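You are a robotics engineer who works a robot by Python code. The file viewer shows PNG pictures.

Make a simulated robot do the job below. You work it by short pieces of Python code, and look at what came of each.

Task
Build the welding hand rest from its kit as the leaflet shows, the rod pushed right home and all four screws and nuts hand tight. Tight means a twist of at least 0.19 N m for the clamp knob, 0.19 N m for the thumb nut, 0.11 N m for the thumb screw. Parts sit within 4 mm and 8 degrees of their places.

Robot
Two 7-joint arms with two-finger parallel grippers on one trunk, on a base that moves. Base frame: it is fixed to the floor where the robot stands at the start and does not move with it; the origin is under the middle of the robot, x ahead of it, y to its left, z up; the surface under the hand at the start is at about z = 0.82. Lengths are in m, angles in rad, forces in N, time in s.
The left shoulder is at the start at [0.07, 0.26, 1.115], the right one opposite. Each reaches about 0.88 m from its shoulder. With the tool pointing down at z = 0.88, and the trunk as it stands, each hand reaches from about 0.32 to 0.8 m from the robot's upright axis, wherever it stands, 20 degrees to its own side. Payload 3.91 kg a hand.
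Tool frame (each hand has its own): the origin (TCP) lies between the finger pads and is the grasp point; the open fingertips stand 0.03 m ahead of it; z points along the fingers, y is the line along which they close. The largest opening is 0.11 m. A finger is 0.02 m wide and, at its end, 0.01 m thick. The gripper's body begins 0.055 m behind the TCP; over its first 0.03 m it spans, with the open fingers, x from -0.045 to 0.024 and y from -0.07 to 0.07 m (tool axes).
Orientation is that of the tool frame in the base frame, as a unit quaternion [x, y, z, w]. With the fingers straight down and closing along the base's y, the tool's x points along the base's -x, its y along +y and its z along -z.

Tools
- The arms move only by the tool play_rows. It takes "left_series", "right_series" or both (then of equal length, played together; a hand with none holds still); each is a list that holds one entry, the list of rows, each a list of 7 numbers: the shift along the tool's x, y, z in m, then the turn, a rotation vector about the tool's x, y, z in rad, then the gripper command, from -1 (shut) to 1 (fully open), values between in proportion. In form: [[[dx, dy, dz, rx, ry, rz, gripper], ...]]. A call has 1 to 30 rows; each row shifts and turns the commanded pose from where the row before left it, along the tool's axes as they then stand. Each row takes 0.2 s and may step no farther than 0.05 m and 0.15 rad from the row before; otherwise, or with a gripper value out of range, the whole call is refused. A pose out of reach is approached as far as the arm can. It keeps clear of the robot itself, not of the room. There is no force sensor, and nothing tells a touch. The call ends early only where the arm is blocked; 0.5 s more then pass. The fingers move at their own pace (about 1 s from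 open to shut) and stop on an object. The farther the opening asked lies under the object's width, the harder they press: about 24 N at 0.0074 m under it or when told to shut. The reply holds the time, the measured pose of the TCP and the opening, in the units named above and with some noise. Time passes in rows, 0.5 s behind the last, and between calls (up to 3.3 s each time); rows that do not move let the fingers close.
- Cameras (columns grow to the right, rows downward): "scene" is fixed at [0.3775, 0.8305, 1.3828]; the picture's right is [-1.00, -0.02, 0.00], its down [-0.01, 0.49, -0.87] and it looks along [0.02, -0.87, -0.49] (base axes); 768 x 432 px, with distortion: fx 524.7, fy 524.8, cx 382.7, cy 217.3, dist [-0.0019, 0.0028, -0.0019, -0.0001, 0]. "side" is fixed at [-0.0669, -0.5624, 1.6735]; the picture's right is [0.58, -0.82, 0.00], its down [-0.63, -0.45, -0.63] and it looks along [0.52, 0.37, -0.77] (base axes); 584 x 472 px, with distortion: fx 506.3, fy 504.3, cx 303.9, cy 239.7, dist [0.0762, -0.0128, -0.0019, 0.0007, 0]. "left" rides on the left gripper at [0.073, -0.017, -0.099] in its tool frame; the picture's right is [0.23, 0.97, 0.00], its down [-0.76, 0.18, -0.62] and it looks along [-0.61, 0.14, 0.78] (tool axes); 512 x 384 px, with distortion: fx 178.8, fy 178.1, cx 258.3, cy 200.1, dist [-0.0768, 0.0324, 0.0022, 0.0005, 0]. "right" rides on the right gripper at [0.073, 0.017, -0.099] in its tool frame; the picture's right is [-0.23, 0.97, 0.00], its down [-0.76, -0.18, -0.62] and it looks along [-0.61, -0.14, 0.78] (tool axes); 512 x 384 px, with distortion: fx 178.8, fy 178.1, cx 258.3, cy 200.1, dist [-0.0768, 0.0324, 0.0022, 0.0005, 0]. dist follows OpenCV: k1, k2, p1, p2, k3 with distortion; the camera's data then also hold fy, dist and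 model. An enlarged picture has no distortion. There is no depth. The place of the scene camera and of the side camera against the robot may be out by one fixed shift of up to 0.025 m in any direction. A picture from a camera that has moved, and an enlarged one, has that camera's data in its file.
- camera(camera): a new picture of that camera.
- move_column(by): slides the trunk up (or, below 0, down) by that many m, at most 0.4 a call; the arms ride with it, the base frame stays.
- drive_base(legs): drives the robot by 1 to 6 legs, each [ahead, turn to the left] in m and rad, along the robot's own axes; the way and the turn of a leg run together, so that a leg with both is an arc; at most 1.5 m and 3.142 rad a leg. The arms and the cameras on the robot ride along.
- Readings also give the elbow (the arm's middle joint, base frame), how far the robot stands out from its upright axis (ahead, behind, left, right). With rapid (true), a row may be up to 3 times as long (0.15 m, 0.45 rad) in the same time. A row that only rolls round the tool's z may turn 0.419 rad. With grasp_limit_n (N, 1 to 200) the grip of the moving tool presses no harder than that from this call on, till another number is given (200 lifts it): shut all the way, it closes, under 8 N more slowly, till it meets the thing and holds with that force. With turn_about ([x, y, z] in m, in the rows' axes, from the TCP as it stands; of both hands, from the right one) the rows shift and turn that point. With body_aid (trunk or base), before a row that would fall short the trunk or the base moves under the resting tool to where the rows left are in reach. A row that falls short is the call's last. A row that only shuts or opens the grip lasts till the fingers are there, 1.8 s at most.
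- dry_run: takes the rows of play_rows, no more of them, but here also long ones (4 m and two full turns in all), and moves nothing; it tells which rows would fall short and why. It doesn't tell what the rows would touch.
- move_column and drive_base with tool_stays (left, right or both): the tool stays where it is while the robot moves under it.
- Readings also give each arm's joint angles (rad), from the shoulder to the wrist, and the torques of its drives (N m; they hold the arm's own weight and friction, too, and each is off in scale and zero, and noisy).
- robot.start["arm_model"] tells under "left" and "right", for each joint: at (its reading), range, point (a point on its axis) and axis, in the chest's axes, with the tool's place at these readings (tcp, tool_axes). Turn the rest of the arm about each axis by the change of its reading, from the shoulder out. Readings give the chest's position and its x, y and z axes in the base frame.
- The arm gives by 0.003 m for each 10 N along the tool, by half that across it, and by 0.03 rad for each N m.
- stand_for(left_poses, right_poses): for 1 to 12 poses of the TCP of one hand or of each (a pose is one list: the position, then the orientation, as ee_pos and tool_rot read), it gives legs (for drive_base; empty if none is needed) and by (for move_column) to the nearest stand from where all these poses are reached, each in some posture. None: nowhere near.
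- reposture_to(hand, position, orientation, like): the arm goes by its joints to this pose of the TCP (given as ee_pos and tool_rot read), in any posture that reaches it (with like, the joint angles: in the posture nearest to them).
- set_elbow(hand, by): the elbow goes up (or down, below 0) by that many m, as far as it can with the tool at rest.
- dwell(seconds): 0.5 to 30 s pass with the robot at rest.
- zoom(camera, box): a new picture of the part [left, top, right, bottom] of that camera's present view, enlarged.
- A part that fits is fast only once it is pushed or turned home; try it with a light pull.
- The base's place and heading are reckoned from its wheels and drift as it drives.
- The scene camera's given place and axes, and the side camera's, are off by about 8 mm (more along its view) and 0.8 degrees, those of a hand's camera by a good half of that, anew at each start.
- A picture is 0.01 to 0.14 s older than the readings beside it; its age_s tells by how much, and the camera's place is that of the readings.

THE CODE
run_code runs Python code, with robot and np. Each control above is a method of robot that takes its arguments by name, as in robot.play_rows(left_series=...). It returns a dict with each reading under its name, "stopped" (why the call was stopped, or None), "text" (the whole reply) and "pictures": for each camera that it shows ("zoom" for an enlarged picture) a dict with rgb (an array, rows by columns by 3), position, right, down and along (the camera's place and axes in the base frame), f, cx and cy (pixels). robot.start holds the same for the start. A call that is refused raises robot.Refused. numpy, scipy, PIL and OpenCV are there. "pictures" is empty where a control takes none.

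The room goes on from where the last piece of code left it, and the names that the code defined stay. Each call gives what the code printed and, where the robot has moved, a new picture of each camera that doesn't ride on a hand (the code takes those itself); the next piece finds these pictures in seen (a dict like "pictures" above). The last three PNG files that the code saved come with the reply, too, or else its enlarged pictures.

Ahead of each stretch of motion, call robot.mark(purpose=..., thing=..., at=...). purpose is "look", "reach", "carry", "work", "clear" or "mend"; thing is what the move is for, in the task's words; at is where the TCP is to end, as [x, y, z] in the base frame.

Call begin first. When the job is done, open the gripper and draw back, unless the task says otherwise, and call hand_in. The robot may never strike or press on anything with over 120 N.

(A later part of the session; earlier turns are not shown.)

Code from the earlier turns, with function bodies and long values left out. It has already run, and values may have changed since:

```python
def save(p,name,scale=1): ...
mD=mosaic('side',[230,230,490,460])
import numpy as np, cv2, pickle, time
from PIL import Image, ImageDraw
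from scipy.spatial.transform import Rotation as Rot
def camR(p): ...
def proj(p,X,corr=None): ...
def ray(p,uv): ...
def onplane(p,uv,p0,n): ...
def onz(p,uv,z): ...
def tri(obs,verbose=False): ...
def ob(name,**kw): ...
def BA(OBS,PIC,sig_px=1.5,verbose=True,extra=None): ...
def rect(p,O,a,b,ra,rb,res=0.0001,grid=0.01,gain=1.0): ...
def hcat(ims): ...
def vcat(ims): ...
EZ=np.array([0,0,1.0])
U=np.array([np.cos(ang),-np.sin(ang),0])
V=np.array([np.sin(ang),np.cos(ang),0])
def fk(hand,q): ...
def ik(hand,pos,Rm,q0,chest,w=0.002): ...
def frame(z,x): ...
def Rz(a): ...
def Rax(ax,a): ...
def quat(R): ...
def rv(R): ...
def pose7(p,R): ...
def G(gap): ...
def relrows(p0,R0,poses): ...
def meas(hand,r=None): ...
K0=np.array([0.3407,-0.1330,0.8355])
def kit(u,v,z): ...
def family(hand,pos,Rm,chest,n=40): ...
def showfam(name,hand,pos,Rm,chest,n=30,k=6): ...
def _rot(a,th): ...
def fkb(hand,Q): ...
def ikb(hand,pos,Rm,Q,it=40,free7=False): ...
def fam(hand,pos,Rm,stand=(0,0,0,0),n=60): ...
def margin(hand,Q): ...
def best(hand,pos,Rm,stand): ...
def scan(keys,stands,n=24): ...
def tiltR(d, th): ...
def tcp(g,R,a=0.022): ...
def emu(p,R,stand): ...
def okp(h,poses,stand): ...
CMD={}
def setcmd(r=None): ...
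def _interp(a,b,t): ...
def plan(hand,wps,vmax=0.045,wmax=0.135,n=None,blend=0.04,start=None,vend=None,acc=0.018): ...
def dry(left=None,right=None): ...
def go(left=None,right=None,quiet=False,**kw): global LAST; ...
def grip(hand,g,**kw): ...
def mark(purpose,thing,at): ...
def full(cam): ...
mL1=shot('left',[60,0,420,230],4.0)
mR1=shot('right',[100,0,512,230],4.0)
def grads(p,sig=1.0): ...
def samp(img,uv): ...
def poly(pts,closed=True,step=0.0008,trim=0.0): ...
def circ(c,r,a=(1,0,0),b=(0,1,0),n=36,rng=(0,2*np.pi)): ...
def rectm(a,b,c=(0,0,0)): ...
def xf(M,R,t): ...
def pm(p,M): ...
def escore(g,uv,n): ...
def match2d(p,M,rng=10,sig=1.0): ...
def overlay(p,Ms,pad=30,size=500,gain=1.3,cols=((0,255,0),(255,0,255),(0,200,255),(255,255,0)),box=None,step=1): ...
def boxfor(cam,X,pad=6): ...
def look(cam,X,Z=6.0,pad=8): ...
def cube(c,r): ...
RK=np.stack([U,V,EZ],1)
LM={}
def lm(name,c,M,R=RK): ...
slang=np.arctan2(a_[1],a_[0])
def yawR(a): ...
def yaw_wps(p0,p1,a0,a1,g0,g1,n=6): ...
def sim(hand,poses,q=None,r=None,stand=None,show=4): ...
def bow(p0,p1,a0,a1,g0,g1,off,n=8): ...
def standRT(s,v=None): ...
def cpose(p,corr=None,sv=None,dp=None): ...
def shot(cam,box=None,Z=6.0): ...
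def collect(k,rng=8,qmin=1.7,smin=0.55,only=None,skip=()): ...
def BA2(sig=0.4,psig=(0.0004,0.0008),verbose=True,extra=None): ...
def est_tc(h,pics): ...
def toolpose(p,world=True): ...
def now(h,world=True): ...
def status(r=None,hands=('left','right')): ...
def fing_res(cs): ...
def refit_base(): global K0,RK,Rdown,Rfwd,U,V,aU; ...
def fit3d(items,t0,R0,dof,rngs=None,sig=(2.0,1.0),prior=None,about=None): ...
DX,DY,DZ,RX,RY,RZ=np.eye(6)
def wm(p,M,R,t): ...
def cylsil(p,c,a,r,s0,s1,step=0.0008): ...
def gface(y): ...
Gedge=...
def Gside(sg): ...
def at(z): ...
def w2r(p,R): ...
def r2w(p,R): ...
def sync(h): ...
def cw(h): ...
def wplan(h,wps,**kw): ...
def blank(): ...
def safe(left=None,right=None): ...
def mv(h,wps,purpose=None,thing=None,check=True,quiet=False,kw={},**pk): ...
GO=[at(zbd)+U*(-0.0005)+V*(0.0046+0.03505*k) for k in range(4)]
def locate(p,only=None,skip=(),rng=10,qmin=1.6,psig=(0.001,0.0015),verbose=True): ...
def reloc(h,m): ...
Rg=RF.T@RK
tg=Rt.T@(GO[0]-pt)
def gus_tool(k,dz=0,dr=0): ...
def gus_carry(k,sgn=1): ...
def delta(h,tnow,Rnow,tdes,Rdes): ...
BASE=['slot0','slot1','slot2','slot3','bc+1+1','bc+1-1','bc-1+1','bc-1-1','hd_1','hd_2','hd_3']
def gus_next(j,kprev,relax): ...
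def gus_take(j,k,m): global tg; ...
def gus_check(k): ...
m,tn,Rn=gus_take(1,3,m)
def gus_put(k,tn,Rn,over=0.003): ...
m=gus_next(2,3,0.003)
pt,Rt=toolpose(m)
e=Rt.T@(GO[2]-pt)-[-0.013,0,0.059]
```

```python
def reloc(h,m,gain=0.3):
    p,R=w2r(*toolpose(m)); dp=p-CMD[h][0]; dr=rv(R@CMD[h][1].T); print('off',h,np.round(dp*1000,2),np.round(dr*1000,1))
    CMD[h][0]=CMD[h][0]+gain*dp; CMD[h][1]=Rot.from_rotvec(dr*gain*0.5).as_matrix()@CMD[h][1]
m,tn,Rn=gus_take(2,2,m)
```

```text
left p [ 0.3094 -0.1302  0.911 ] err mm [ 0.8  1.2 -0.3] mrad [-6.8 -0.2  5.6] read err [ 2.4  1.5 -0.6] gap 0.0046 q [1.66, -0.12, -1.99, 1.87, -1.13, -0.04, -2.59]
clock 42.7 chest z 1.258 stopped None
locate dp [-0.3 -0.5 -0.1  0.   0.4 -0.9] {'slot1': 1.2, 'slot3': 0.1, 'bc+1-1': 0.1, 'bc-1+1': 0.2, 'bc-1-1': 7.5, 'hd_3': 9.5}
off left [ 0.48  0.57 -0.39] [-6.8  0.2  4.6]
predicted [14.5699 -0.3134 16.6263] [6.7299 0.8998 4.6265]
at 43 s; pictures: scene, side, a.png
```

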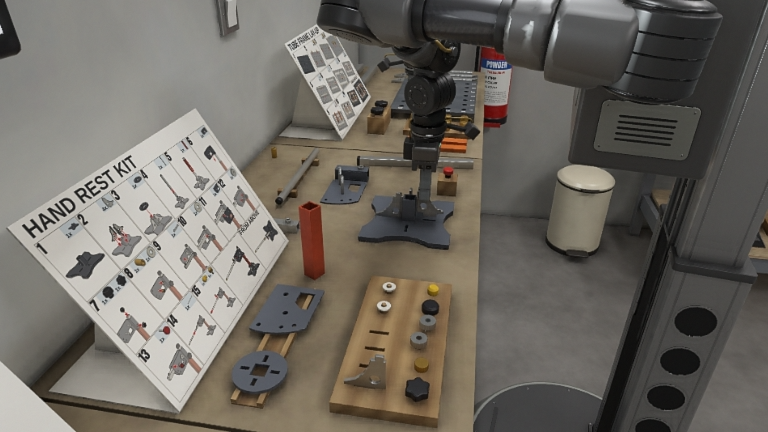

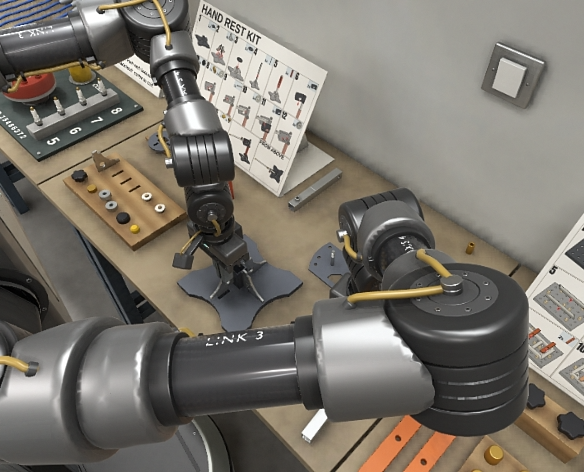

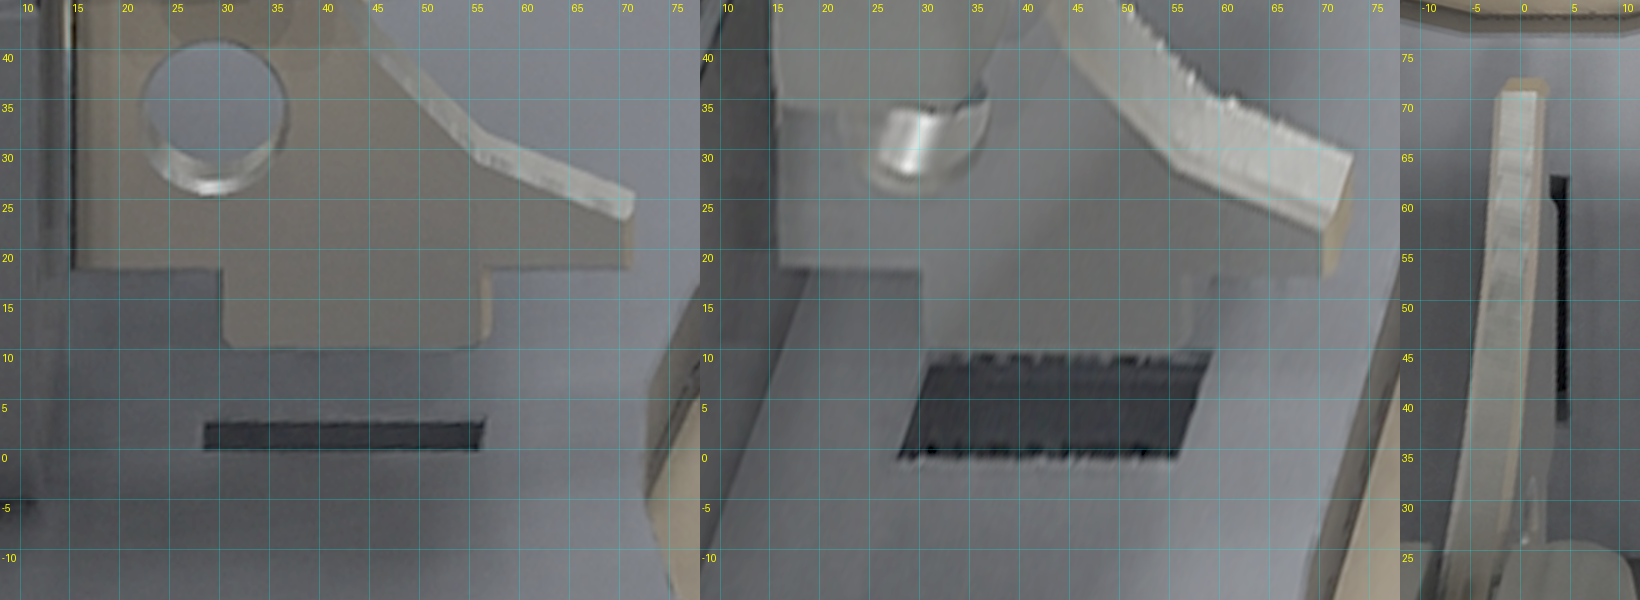

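```python
Rk=RK@Rz(np.pi); gus_put(2,K0+Rk@[0.0151,0,0.0173],Rk@Rot.from_rotvec([0.003,0,0.002]).as_matrix())
Image.open('a.png').save('b.png')
z=now('left')[0][2]; assert abs(z-(K0[2]+tg[2]))<0.0022, z
m=gus_next(3,2,0.003)
pt,Rt=toolpose(m); e=Rt.T@(GO[3]-pt)-[-0.013,0,0.059]
assert np.abs(e).max()<0.004 and abs(e[1])<0.002, e
m,tn,Rn=gus_take(3,1,m)
```

```text
left p [ 0.311  -0.1312  0.8941] err mm [1.2 0.3 3.3] mrad [-6.3  1.   5.9] read err [3.5 0.7 3.8] gap 0.0046 q [1.62, -0.13, -2.02, 1.83, -1.12, -0.07, -2.62]
clock 44.1 chest z 1.2591 stopped None
tcp height if seated 0.8942549761313932
left p [0.3995 0.329  0.9012] err mm [ 0.5 -0.8 -0.3] mrad [-3.8  3.3 -0.1] read err [ 2.3  0.7 -1.4] gap 0.0234 q [1.77, 1.3, -2.21, 2.25, -1.18, -0.23, -0.53]
clock 51.4 chest z 1.2502 stopped None
locate dp [-0.7  0.1 -1.1  1.3 -0.   0.2] {'bd+1+1': 0.2, 'bd+1-1': 0.3, 'nut1': 0.4, 'nut2': 0.6, 'wash1': 0.7, 'wash2': 0.8}
off left [-0.18 -0.64 -1.41] [-2.5  3.3  0.1]
gusset in tool [-0.0128 -0.0008  0.0576]
left p [ 0.3465 -0.1101  0.9123] err mm [ 2.2 -0.9  3.8] mrad [-2.9 -3.4  5.6] read err [ 2.2 -0.7  3.7] gap 0.005 q [1.64, -0.02, -1.98, 1.85, -1.16, -0.05, 2.01]
clock 56.1 chest z 1.2622 stopped None
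locate dp [-0.5 -0.5 -1.   1.1  0.3 -1. ] {'bc+1+1': 0.7, 'bc-1+1': 7.6, 'bc-1-1': 0.2, 'hd_1': 0.3, 'hd_2': 0.1, 'hd_3': 0.1}
off left [ 1.59 -1.31  2.7 ] [-1.8 -3.1  4.5]
predicted [13.893  -2.0356 19.7148] [-3.3725  1.2891  4.548 ]
at 56 s; pictures: scene, side, b.png, a.png
```

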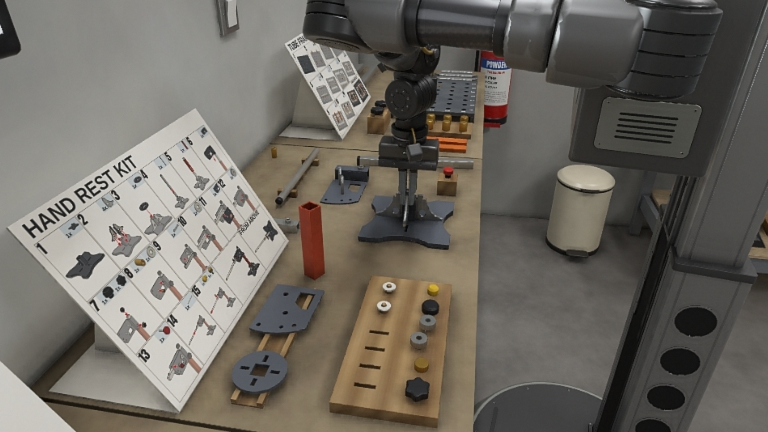

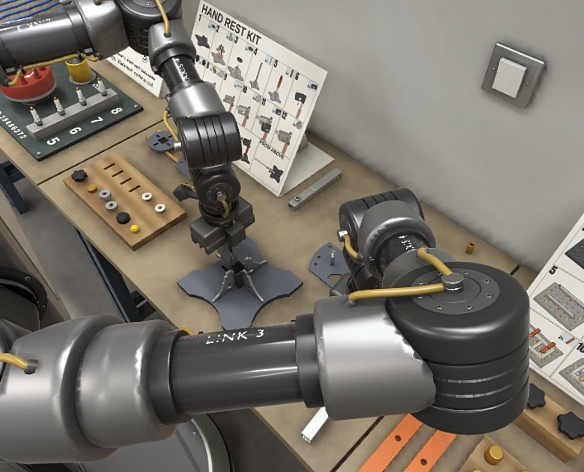

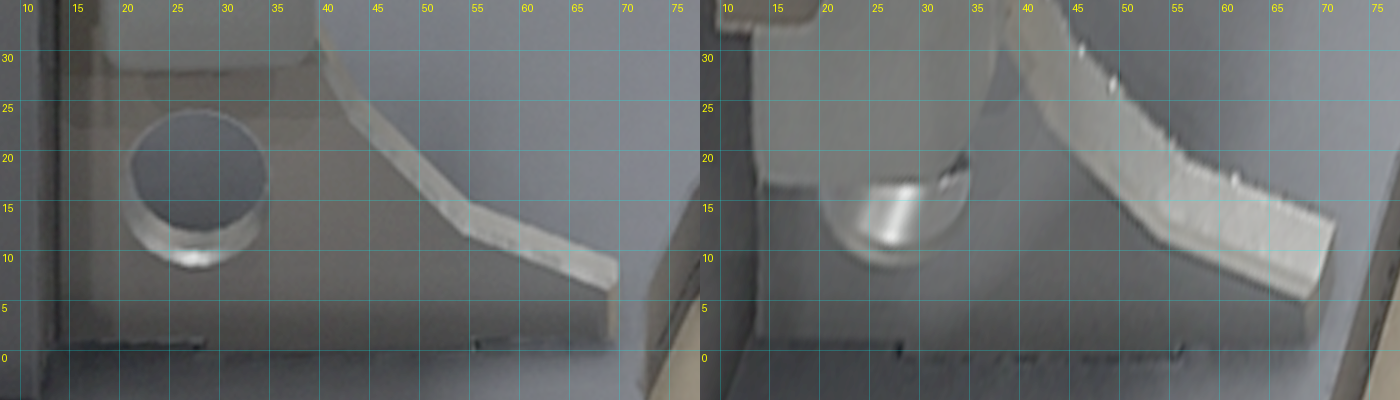

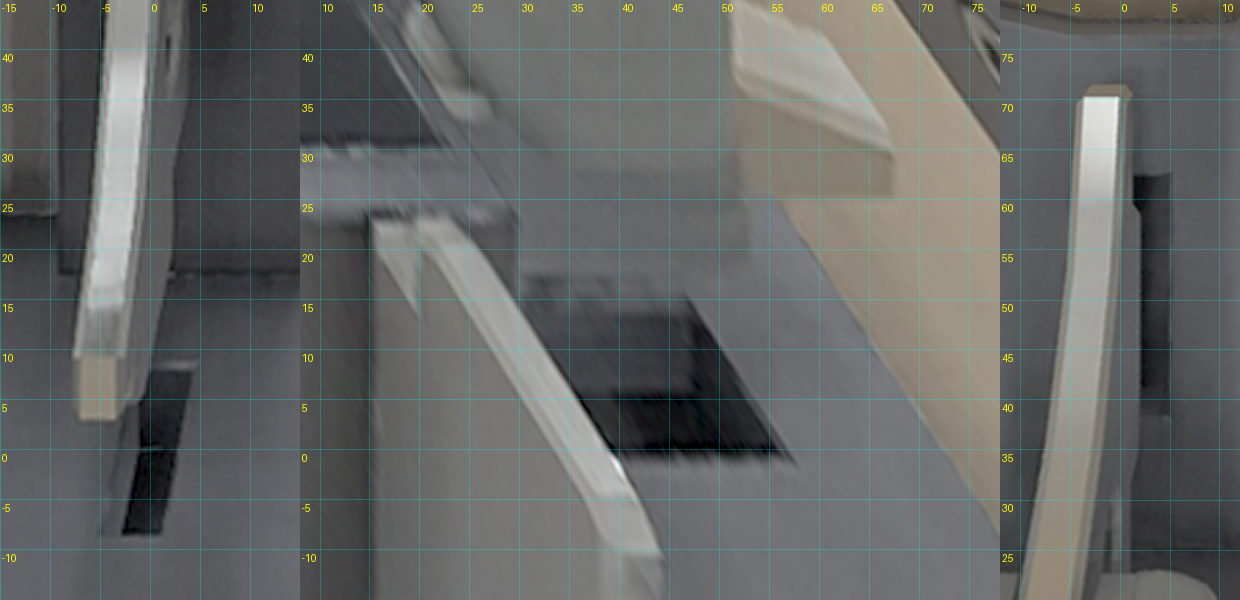

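```python
Rk=RK@Rz(np.pi/2); gus_put(1,K0+Rk@[0.0143,-0.002,0.020],Rk@Rot.from_rotvec([-0.002,0,0.002]).as_matrix())
m=shot('left',[160,40,360,200],4.0)
hcat([Image.open('a.png'),Image.fromarray(m['rgb']).resize((m['rgb'].shape[1]*2//3,m['rgb'].shape[0]*2//3))]).save('a.png')
```

```text
left p [ 0.3448 -0.1114  0.8909] err mm [ 1.9 -1.9  4.6] mrad [-7.  -2.2 -1.5] read err [ 2.8 -0.1  5. ] gap 0.005 q [1.59, -0.03, -2.0, 1.82, -1.14, -0.09, 1.97]
clock 57.7 chest z 1.2631 stopped None
tcp height if seated 0.8915284303531582
at 58 s; pictures: scene, side, a.png
```

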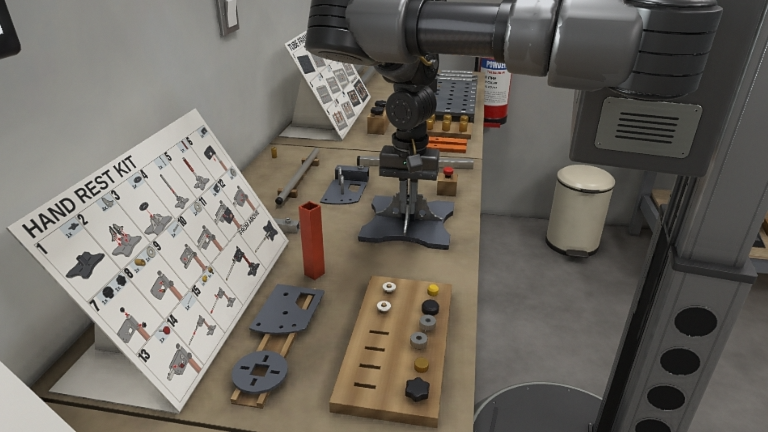

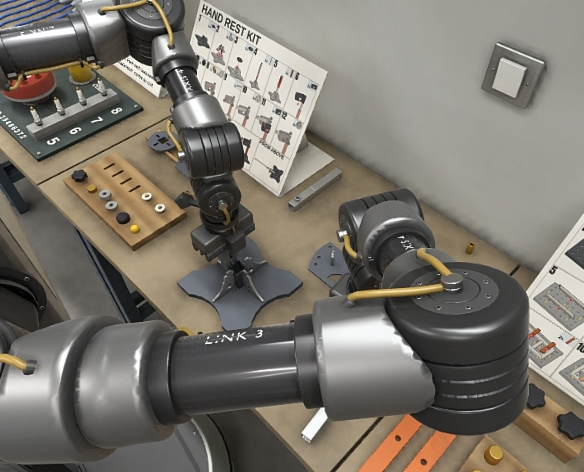

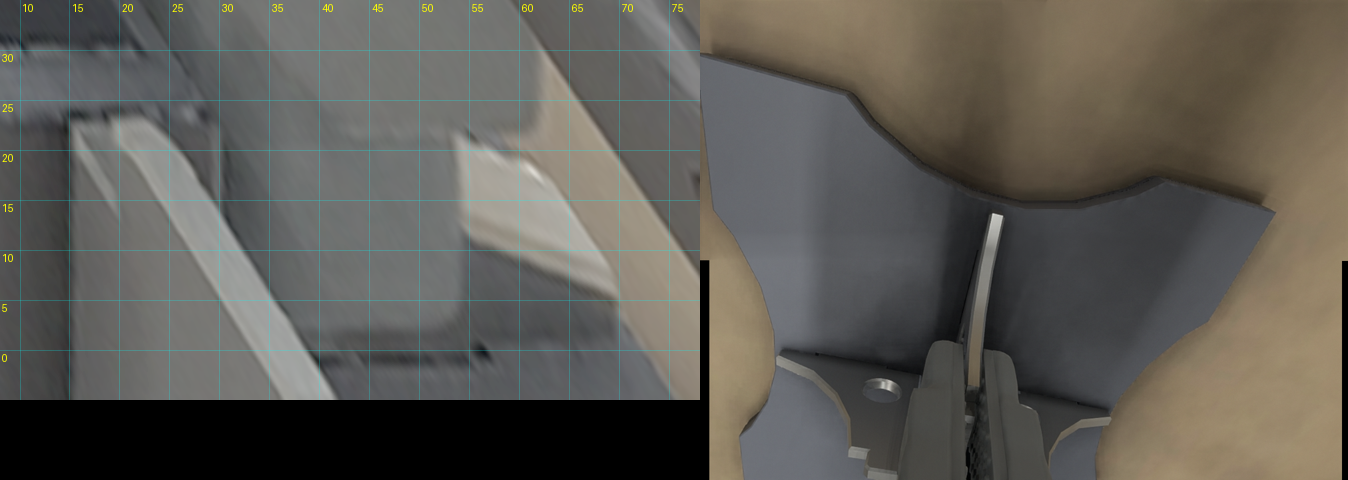

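```python
def release(h,relax,g,thing):
    p,R=cw(h); p=p+np.asarray(relax); mark('clear',thing,p)
    rows=[(*w2r(p,R),CMD[h][2])] if np.linalg.norm(relax)>0 else []
    go(**{h:rows+[(*w2r(p,R),g)]},quiet=True); return p,R
p,R=release('left',EZ*0.004,G(0.024),'gusset')
Od=np.mean([LM['dslot%d'%k][0] for k in range(4)],0); print(Od)
RV=frame(-EZ,V); pg=Od+EZ*(-0.0085+0.026); g=G(0.096)
mv('left',[(p+EZ*0.03,R,G(0.024),0.005),(p+EZ*0.075,RV,G(0.03),0.035),([0.385,0.07,0.985],RV,G(0.06),0.08),(pg+EZ*0.085,RV,g,0.04),(pg+EZ*0.025,RV,g,0.003),(pg,RV,g)],'reach','disc')
m=shot('left',[60,0,460,220],3.0); locate(m,only=['dsq','dslot0','dslot1','dslot2','dslot3','cv_p','cv_s','cv_1','cv_2','cv_3']); reloc('left',m)
pt,Rt=toolpose(m); print('disc in tool',Rt.T@(Od-pt),rv(Rt@RV.T)); save(m,'a.png',0.6)
mi=look('side',cube(kit(0,0,0.04),0.05)); ms=look('scene',cube(kit(0,0,0.04),0.05))
hcat([rect(p_,kit(0,0,0.0582),U,V,(-.035,.035),(-.035,.035),0.0001,gain=1.5,grid=0.005) for p_ in (mi,ms)]).save('b.png')
```

```text
[0.5603 0.2977 0.8388]
left p [0.5608 0.2994 0.8554] err mm [ 0.5  1.7 -0.9] mrad [-3.8  2.2 -3.8] read err [ 1.   1.3 -1.9] gap 0.0959 q [1.59, 0.96, -2.14, 1.58, -1.01, 0.01, 0.76]
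clock 62.5 chest z 1.2566 stopped None
locate dp [-0.7 -0.2 -0.3  0.3  0.1 -0.2] {'dsq': 0.1, 'dslot0': 0.1, 'dslot1': 0.3, 'dslot2': 0.3, 'dslot3': 0.3}
off left [-0.24  1.55 -1.25] [-3.5  2.3 -4. ]
disc in tool [-0.0014  0.0005  0.0163] [-0.0035  0.0023 -0.004 ]
at 63 s; pictures: scene, side, a.png, b.png
```

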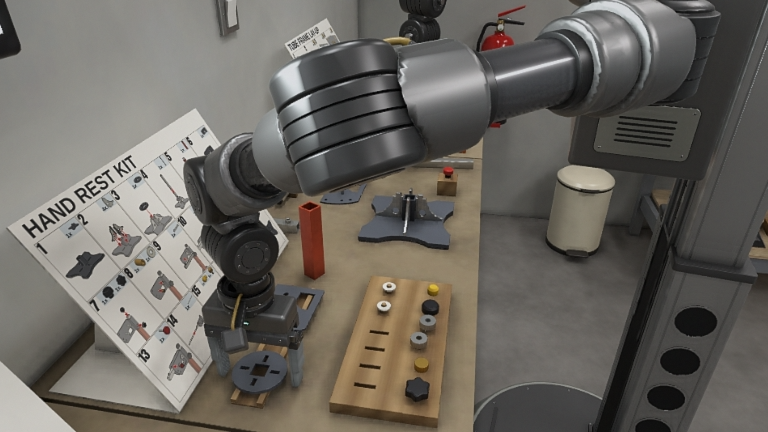

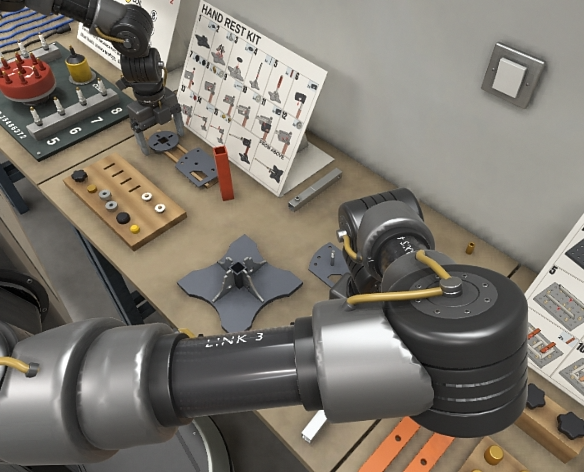

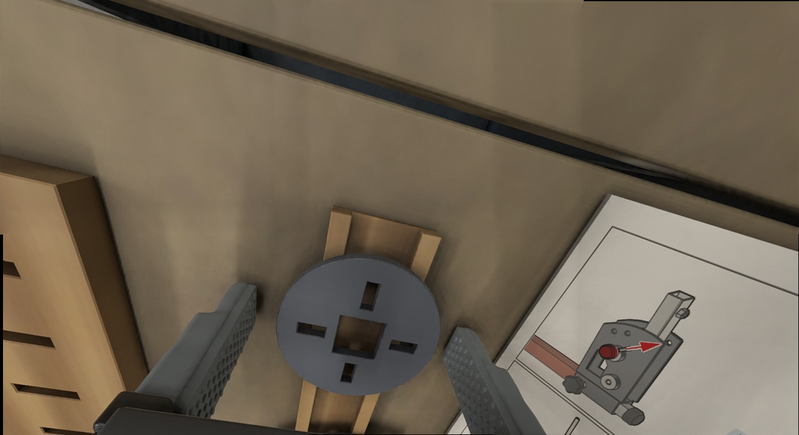

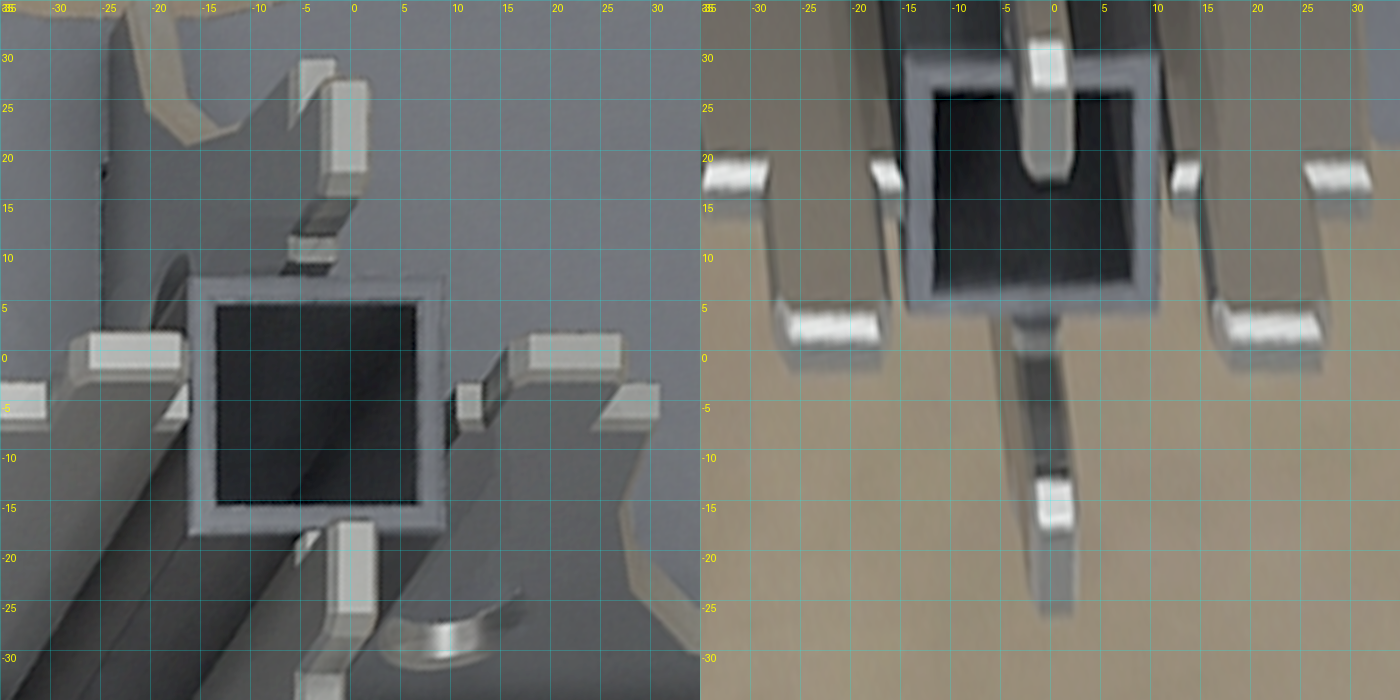

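```python
mark('reach','disc',pt); grip('left',-1)
td=Rt.T@(Od-pt); td[1]=0
p,R=cw('left'); ph=kit(0,0,0.071)-RV@td
mv('left',[(p+EZ*0.02,R,-1,0.005),(p+EZ*0.09-U*0.02,RV,-1,0.05),([0.385,0.07,0.985],RV,-1,0.08),(ph+EZ*0.035,RV,-1,0.025),(ph,RV,-1)],'carry','disc')
for n in ['dsq']+['dslot%d'%k for k in range(4)]: LMold=globals().setdefault('LMOLD',{}); LMold[n]=LM.pop(n)
Mdisc=np.concatenate([rectm(.0105,.0105)]+[rectm(.0064,.0029,(.022*s,0,0)) for s in(1,-1)]+[rectm(.0029,.0064,(0,.022*s,0)) for s in(1,-1)])
m=shot('left',[40,0,470,220],4.0); locate(m,only=['bc+1+1','bc-1+1','hd_1','hd_2','hd_3','sleeve']); reloc('left',m)
pt,Rt=toolpose(m); tn=pt+Rt@td; print('pred',RK.T@(tn-K0))
mi=look('side',cube(kit(0,0,0.06),0.045)); ms=look('scene',cube(kit(0,0,0.06),0.045))
Rn=Rt@RV.T@RK
t,R,v,s=fit3d([(m,Mdisc),(ms,Mdisc)],tn,Rn,[DX,DY,DZ,RZ,RX],[.0015,.0015,.0015,.02,.02]); print(RK.T@(t-K0)*1000,rv(RK.T@R)*1000,s)
hcat([overlay(p_,xf(Mdisc,R,t),pad=80,size=600) for p_ in (m,ms,mi)]).save('a.png')
```

```text
left p [0.5608 0.2993 0.8553] err mm [ 0.7  1.1 -0.6] mrad [-3.4  2.1 -3.1] read err [ 1.1  0.8 -1.7] gap 0.0749 q [1.59, 0.96, -2.14, 1.58, -1.01, 0.01, 0.76]
clock 63.7 chest z 1.2566 stopped None
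left p [ 0.3409 -0.136   0.922 ] err mm [ 1.  -0.8  0.5] mrad [-4.5  1.7 -2.3] read err [1.1 0.1 0.7] gap 0.0749 q [1.66, -0.08, -1.98, 1.78, -1.14, 0.0, 2.0]
clock 67.6 chest z 1.2637 stopped None
locate dp [ 0.1  0.5  0.1  0.7  0.5 -2.5] {'bc+1+1': 0.6, 'bc-1+1': 0.3, 'hd_1': 0.2, 'hd_2': 0.3, 'hd_3': 0.7}
off left [ 0.79 -0.3   0.52] [-3.8  2.2 -4.8]
pred [ 0.0008 -0.0002  0.0715]
[ 0.8144 -0.5341 71.4424] [-0.9895  1.5983  0.4504] 1.0678727101661343
at 68 s; pictures: scene, side, a.png
```

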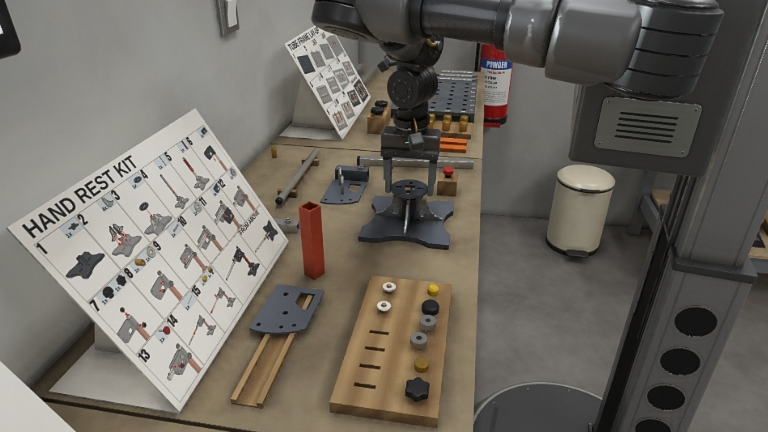

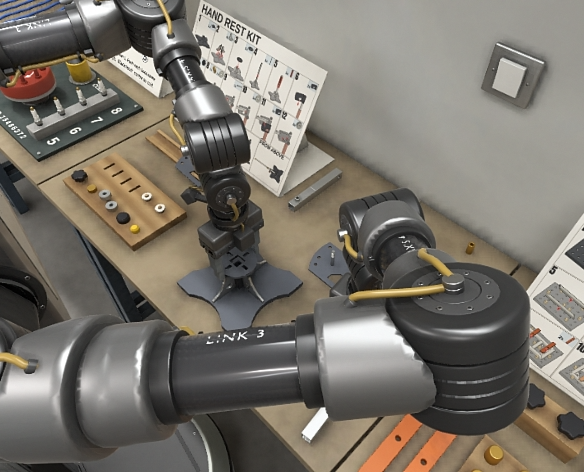

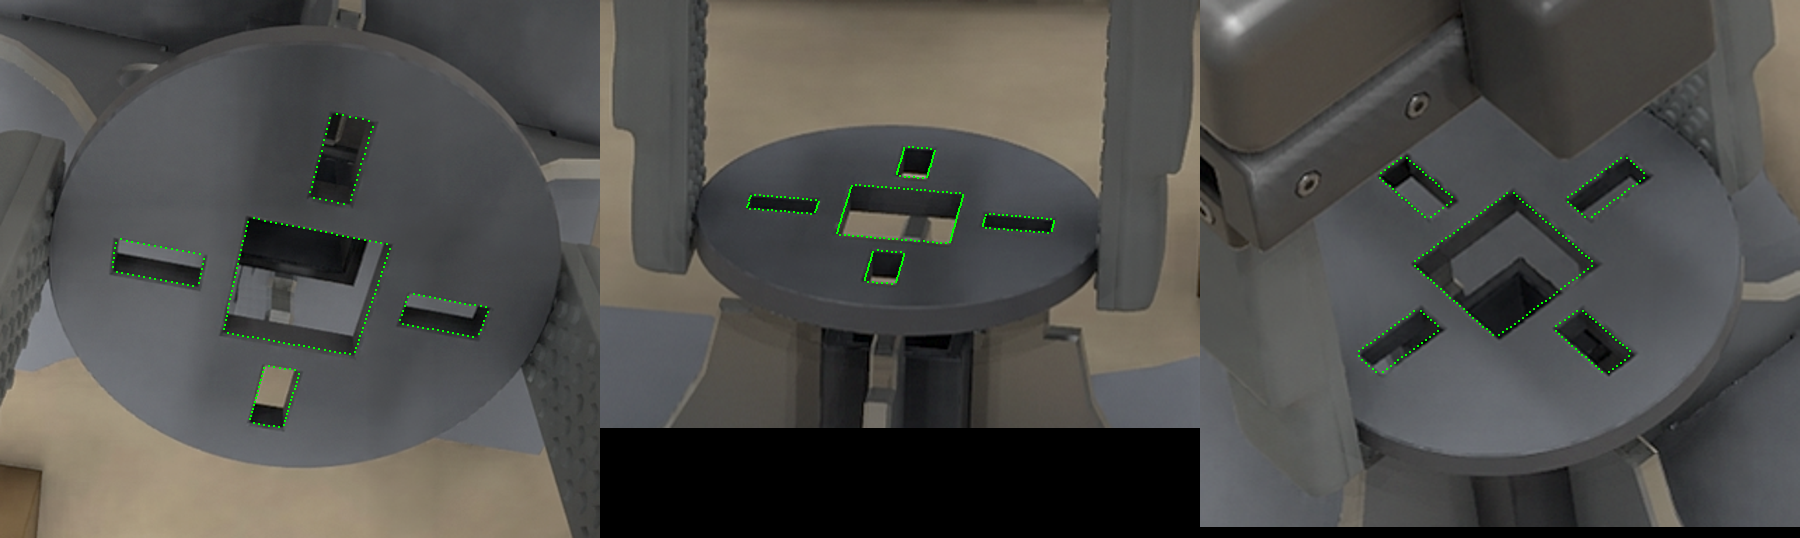

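```python
p1,R1=delta('left',t,R,kit(0.0001,0.0001,0.066),RK); p2,_=delta('left',t,R,kit(0.0001,0.0001,0.0535),RK)
mv('left',[(p1,R1,-1,0.001),(p2,R1,-1)],'carry','disc',vmax=0.004,wmax=0.05,acc=0.003)
mi=look('side',cube(kit(0,0,0.055),0.04)); ms=look('scene',cube(kit(0,0,0.055),0.04))
t,R,v,s=fit3d([(mi,Mdisc),(ms,Mdisc)],kit(0,0,0.056),RK,[DX,DY,DZ,RZ,RX,RY],[.001,.001,.003,.02,.02,.02]); print(RK.T@(t-K0)*1000,rv(RK.T@R)*1000,s)
hcat([overlay(p_,xf(Mdisc,R,t),pad=80,size=600) for p_ in (ms,mi)]).save('a.png')
```

```text
left p [ 0.3408 -0.1344  0.9067] err mm [1.2 0.1 2.9] mrad [-2.6  2.  -0.2] read err [2.2 0.  3. ] gap 0.0749 q [1.63, -0.09, -2.0, 1.76, -1.13, -0.02, 1.99]
clock 69.1 chest z 1.2625 stopped None
[ 0.2172  0.1539 56.0311] [11.1868  0.6955  5.4482] 1.1165073812069701
at 69 s; pictures: scene, side, a.png
```

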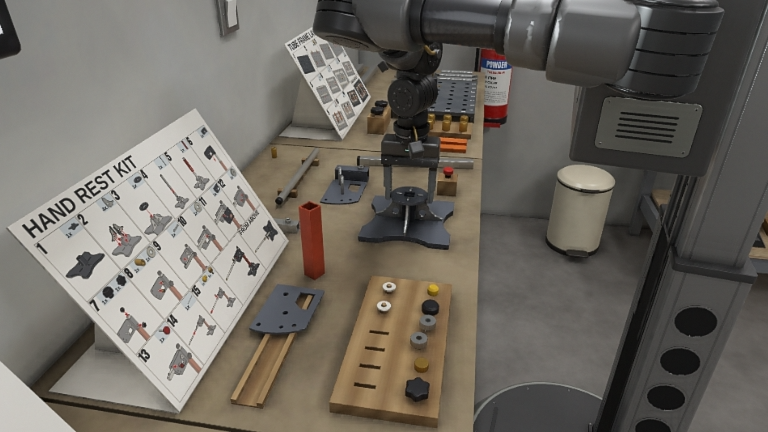

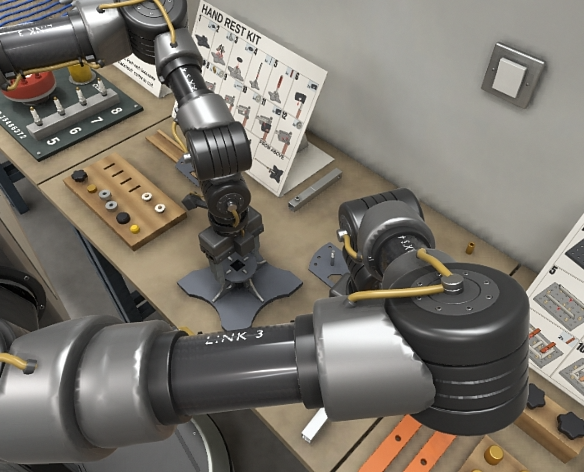

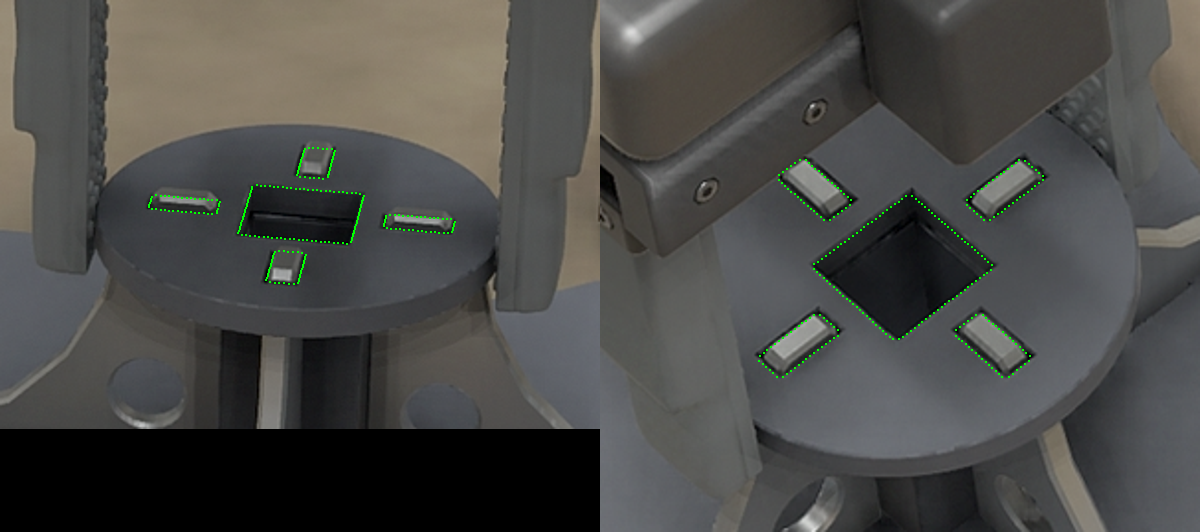

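```python
lm('disc',kit(0.0002,0.00015,0.056),Mdisc)
zt=K0[2]-0.012; print('table',zt, LM['hd_1'][0][2]-0.004)
mR3=shot('right',[60,0,460,200],4.0); locate(mR3,only=['slot2','slot3','bc-1-1','bc+1-1','or1','or2','hwin'])
a=np.radians(-3.0); Pa=np.array([np.cos(a),np.sin(a),0]); Pb=np.cross(EZ,Pa); Po=np.array([0.3145,-0.429,zt+0.020])
vcat([rect(p_,Po,Pa,Pb,(-.16,.16),(-.02,.02),0.00018,gain=1.2) for p_ in (mR3,mR1,mD,mL1)]).save('a.png')
```

```text
table 0.8222999948334323 0.8222266486072733
locate dp [ 0.  -0.3  0.1  0.1  0.   0.2] {'bc-1-1': 0.0, 'or1': 0.1, 'or2': 0.1}
at 69 s; pictures: a.png
```

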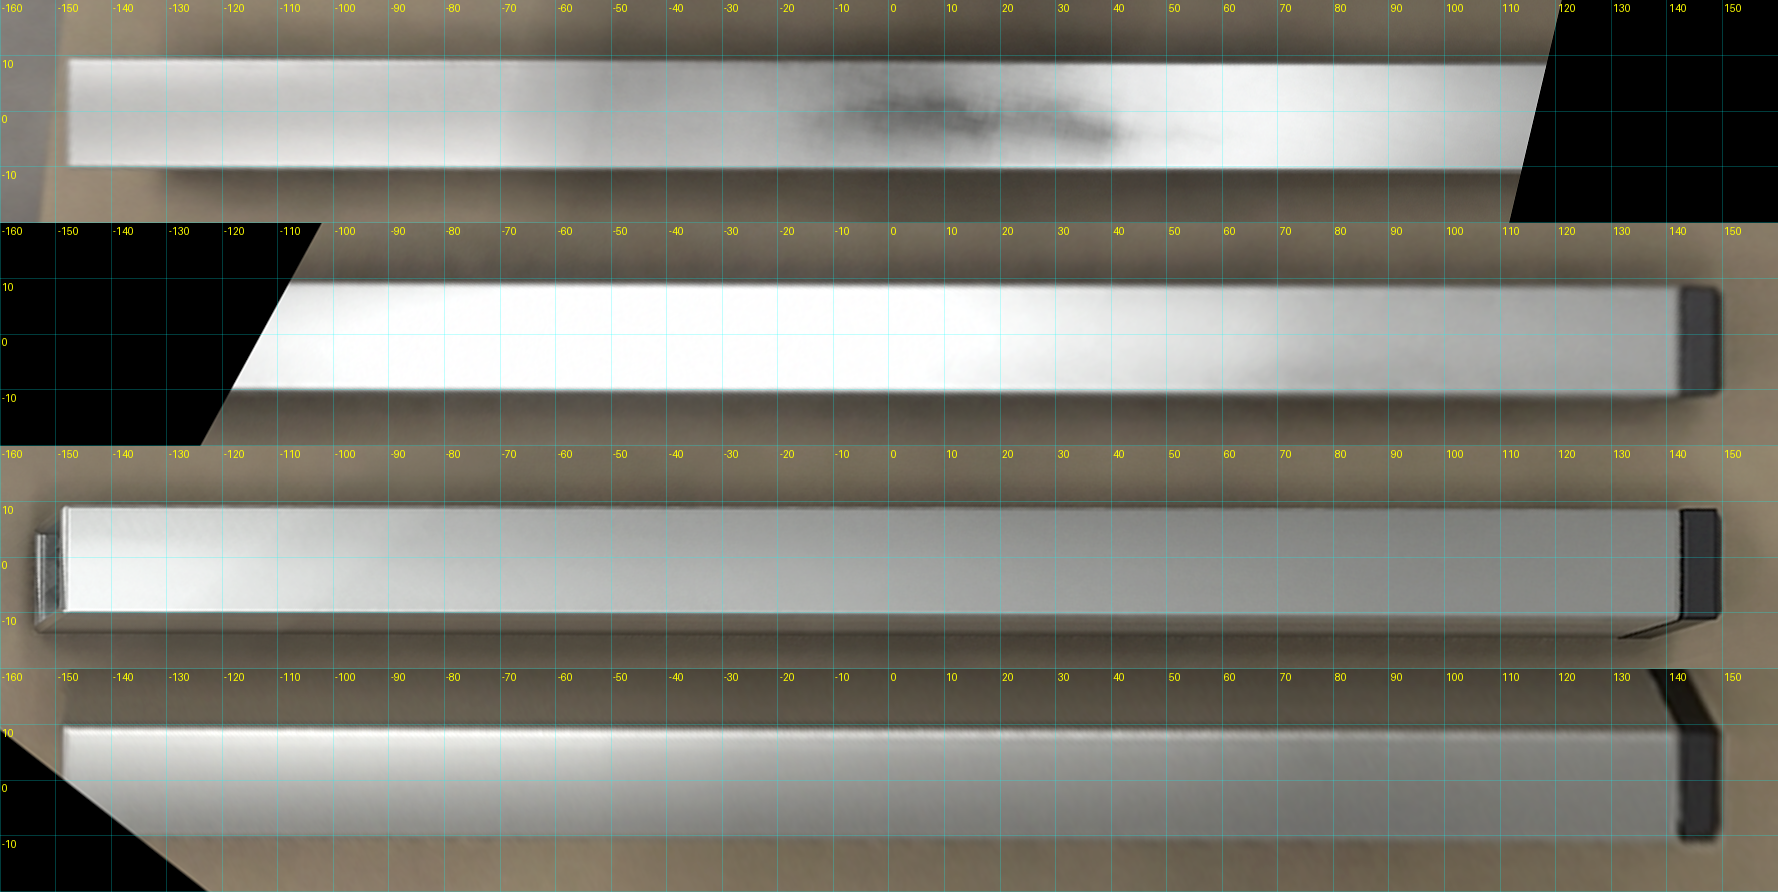

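```python
a=np.radians(-3.15); Pa=np.array([np.cos(a),np.sin(a),0]); Pb=np.cross(EZ,Pa)
Pc=Po-Pb*0.0005; Pc[2]=zt+0.0098
pgR=Pc+Pa*0.010+EZ*0.0192; RgR=frame(-EZ,Pa)
reloc('right',mR3,0.7)
PRa=wplan('right',[(pgR+EZ*0.04,RgR,G(0.045),0.02),(pgR,RgR,G(0.045))],vmax=0.03)
Rpp=frame(V,-EZ); tpost=np.array([0.140,0,0.0192])   # plug end in the tool frame
def slerp(R0,R1,t): return R0@Rot.from_rotvec(rv(R0.T@R1)*t).as_matrix()
php=kit(0,0,0.066)-Rpp@tpost
wpost=[(pgR+EZ*0.03,RgR,-1,0.01),(pgR+[0,0.01,0.11],slerp(RgR,Rpp,0.15),-1,0.06),(np.array([0.325,-0.29,1.07]),slerp(RgR,Rpp,0.7),-1,0.08),(php+EZ*0.03,Rpp,-1,0.025),(php,Rpp,-1)]
PRb=wplan('right',wpost,start=PRa[-1],vmax=0.04,wmax=0.11); print(len(PRb))
o=sim('right',PRa,show=0); o=sim('right',PRb+[(php-EZ*0.066,Rpp,-1)],q=o[-1,:7],show=3)
with np.printoptions(precision=3):
    for p,R,g in PRb[::3]: print(p,p+R@tpost,p+R@(tpost-[0.2985,0,0]))
# left: toward the sleeve
slc=LM['sleeve'][0].copy(); hs=slang-np.pi/2; ds=np.array([np.cos(hs),np.sin(hs),0]); Rsl=tiltR(ds,np.radians(60)); print(slc,np.degrees(hs))
gsl=slc-EZ*0.04; psl=gsl-Rsl[:,2]*0.012
p,R=cw('left'); Rpark=slerp(RV,Rsl,0.45); ppark=np.array([0.43,0.075,1.04])
PLa=wplan('left',[(p+EZ*0.035,R,G(0.09),0.01),(p+[0.01,0.03,0.09],slerp(RV,Rsl,0.05),G(0.08),0.05),(ppark,Rpark,G(0.055))],start=(*CMD['left'][:2],G(0.09)))
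PLb=wplan('left',[(psl-Rsl[:,2]*0.07,Rsl,G(0.055),0.03),(psl,Rsl,G(0.055))],start=PLa[-1])
o=sim('left',PLa+PLb,show=4); blank()
```

```text
off right [ 0.02 -0.33  0.37] [-0.5 -0.7 -0.9]
24
[[ 1.73  0.65 -2.17  1.78 -1.04  0.14 -0.66  0.    0.17 -0.56  1.3 ]
 [ 1.79  0.68 -2.09  1.7  -1.11  0.48 -0.53  0.    0.16 -0.56  1.31]
 [ 1.74  0.69 -1.99  1.65 -1.1   0.72 -0.34  0.    0.16 -0.57  1.3 ]
 [ 1.65  0.75 -1.84  1.65 -1.04  0.87 -0.07  0.    0.14 -0.58  1.28]
 [ 1.48  0.83 -1.62  1.73 -0.88  0.91  0.3   0.    0.12 -0.59  1.24]
 [ 1.23  0.85 -1.41  1.86 -0.62  0.79  0.71  0.    0.1  -0.59  1.17]
 [ 0.99  0.78 -1.29  1.98 -0.37  0.54  0.98  0.    0.09 -0.57  1.11]
 [ 0.89  0.74 -1.31  1.95 -0.3   0.5   0.96  0.    0.09 -0.56  1.08]
 [ 0.82  0.7  -1.37  1.8  -0.29  0.58  0.82  0.    0.08 -0.54  1.06]]
[ 0.324 -0.43   0.863] [ 0.464 -0.438  0.843] [ 0.166 -0.421  0.843]
[ 0.324 -0.421  0.941] [ 0.458 -0.445  0.902] [ 0.168 -0.388  0.945]
[ 0.325 -0.393  0.984] [ 0.444 -0.431  0.918] [ 0.181 -0.335  1.021]
[ 0.325 -0.358  1.013] [ 0.423 -0.4    0.922] [ 0.203 -0.285  1.086]
[ 0.325 -0.322  1.043] [ 0.399 -0.361  0.929] [ 0.232 -0.247  1.148]
[ 0.326 -0.28   1.066] [ 0.374 -0.306  0.936] [ 0.266 -0.214  1.198]
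[ 0.331 -0.217  1.07 ] [ 0.354 -0.222  0.931] [ 0.305 -0.171  1.221]
[ 0.336 -0.158  1.065] [ 0.34  -0.14   0.925] [ 0.339 -0.138  1.223]
[0.5158 0.0498 0.9625] -37.18104630315964
[[ 1.8   0.15 -1.87  2.1  -1.17 -0.04  2.18  0.    0.46  0.14  1.34]
 [ 1.84  0.73 -1.88  2.45 -1.1  -0.34  2.21  0.    0.45  0.36  1.33]
 [ 1.78  0.87 -1.88  2.49 -1.03 -0.49  2.18  0.    0.43  0.41  1.31]
 [ 1.13  1.11 -1.67  2.46 -0.27 -0.99  1.55  0.    0.37  0.49  1.18]
 [ 0.73  0.97 -1.46  2.21  0.29 -0.92  1.05  0.    0.34  0.46  1.09]
 [ 0.73  0.96 -1.46  2.19  0.28 -0.91  1.06  0.    0.35  0.46  1.08]]
at 69 s; pictures: z.png
```

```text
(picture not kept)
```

```python
p,R=release('left',EZ*0.0025,G(0.09),'disc')
ppark=np.array([0.46,0.075,1.045])
PLa=wplan('left',[(p+EZ*0.035,R,G(0.09),0.01),(p+[0.02,0.03,0.09],slerp(RV,Rsl,0.05),G(0.08),0.05),(ppark,Rpark,G(0.055))])
PRa=wplan('right',[(pgR+EZ*0.04,RgR,G(0.045),0.02),(pgR,RgR,G(0.045))],vmax=0.03,n=len(PLa))
safe(PLa,PRa); mark('reach','post',pgR); go(PLa,PRa)
m=shot('right',[60,0,460,200],3.0); locate(m,only=['slot2','slot3','bc-1-1','bc+1-1','or1','or2']); reloc('right',m)
pt,Rt=toolpose(m); print(Rt.T@(Pc+Pa*0.15-pt),rv(RgR.T@Rt)); save(m,'a.png',0.6)
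ml=full('left'); save(ml,'b.png',1.5)
```

```text
left p [0.4604 0.0773 1.0467] err mm [0.4 2.3 1.7] mrad [-3.8 -0.5  3.3] read err [0.2 1.  0.2] gap 0.0548 q [1.83, 0.86, -1.88, 2.37, -1.03, -0.33, 2.04]
right p [ 0.3256 -0.429   0.849 ] err mm [ 1.1  1.1 -2.3] mrad [ 2.7 -4.5  1.9] read err [ 1.9  1.  -0.6] gap 0.0447 q [1.54, 0.63, -2.14, 1.72, -0.99, -0.11, -0.77]
clock 72.3 chest z 1.2717 stopped None
locate dp [-0.7 -1.1  0.7 -0.4  0.4 -0.2] {'or1': 0.2, 'or2': 0.2}
off right [ 0.35 -0.   -1.57] [ 2.3 -4.1  1.7]
[0.1396 0.0003 0.0182] [ 0.0025  0.004  -0.0017]
at 72 s; pictures: scene, side, a.png, b.png
```

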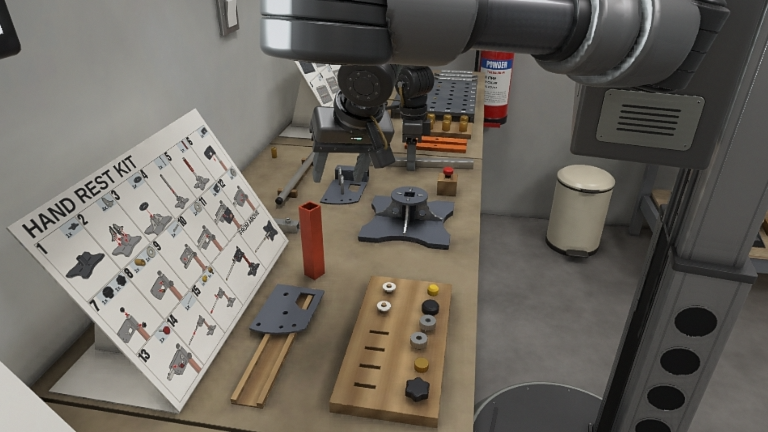

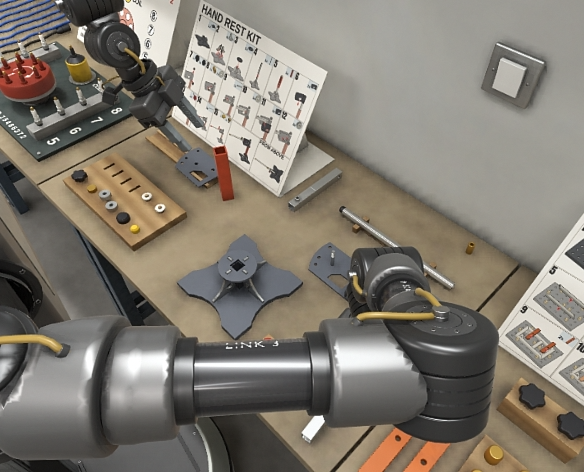

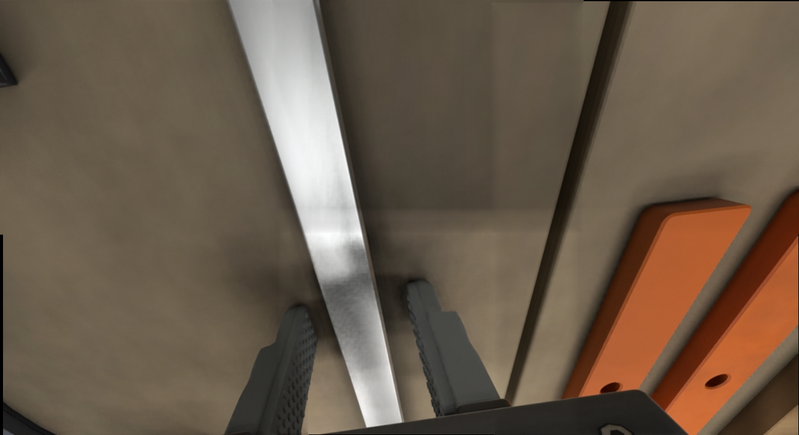

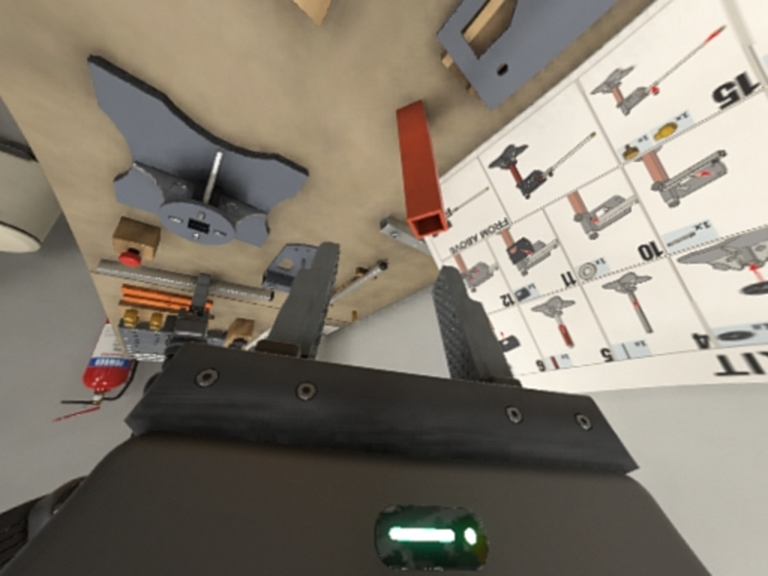

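```python
mF=shot('side',[285,160,490,300])
mark('reach','post',pt); grip('right',-1)
tpost=Rt.T@(Pc+Pa*0.15-pt); tpost[1]=0
php=kit(0,0,0.068)-Rpp@tpost; p,R=cw('right')
wpost=[(p+EZ*0.03,R,-1,0.01),(p+[0,0.01,0.11],slerp(RgR,Rpp,0.15),-1,0.06),(np.array([0.325,-0.29,1.07]),slerp(RgR,Rpp,0.7),-1,0.08),(php+EZ*0.03,Rpp,-1,0.025),(php,Rpp,-1)]
mv('right',wpost,'carry','post',vmax=0.04,wmax=0.11)
pt,Rt=now('right'); print('pred',RK.T@(pt+Rt@tpost-K0))
X=np.concatenate([cube(kit(0,0,0.06),0.035),cube(kit(0,0,0.2),0.02)])
ms=look('scene',X); mi=look('side',X); ml=look('left',np.concatenate([X,cube(kit(0,0,0),0.09)]),Z=4); locate(ml,only=['disc','bc+1+1','bc-1+1','bc+1-1','bc-1-1'])
hcat([overlay(p_,xf(Mdisc,RK,kit(0,0,.056)),size=700,box=(0,0,p_['rgb'].shape[1],p_['rgb'].shape[0])) for p_ in (ms,mi,ml)]).save('a.png')
```

```text
right p [ 0.3245 -0.4291  0.8501] err mm [-0.1  0.9 -0.8] mrad [-0.9 -3.9  0.7] read err [ 1.8  0.2 -0.9] gap 0.0198 q [1.55, 0.63, -2.14, 1.72, -0.99, -0.1, -0.77]
clock 73.0 chest z 1.2717 stopped None
right p [ 0.3379 -0.1533  1.0406] err mm [ 1.1  1.2 -1.3] mrad [-2.7  4.5 -4.9] read err [0.5 0.8 0. ] gap 0.0198 q [0.83, 0.72, -1.21, 1.95, -0.39, 0.48, 0.94]
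clock 78.3 chest z 1.2651 stopped None
pred [0.0004 0.0009 0.0667]
locate dp [-0.3 -1.  -0.3  1.3 -0.4  0. ] {'bc+1+1': 0.2, 'bc+1-1': 1.0, 'bc-1+1': 0.2, 'bc-1-1': 1.4, 'disc': 2.3}
at 78 s; pictures: scene, side, a.png
```

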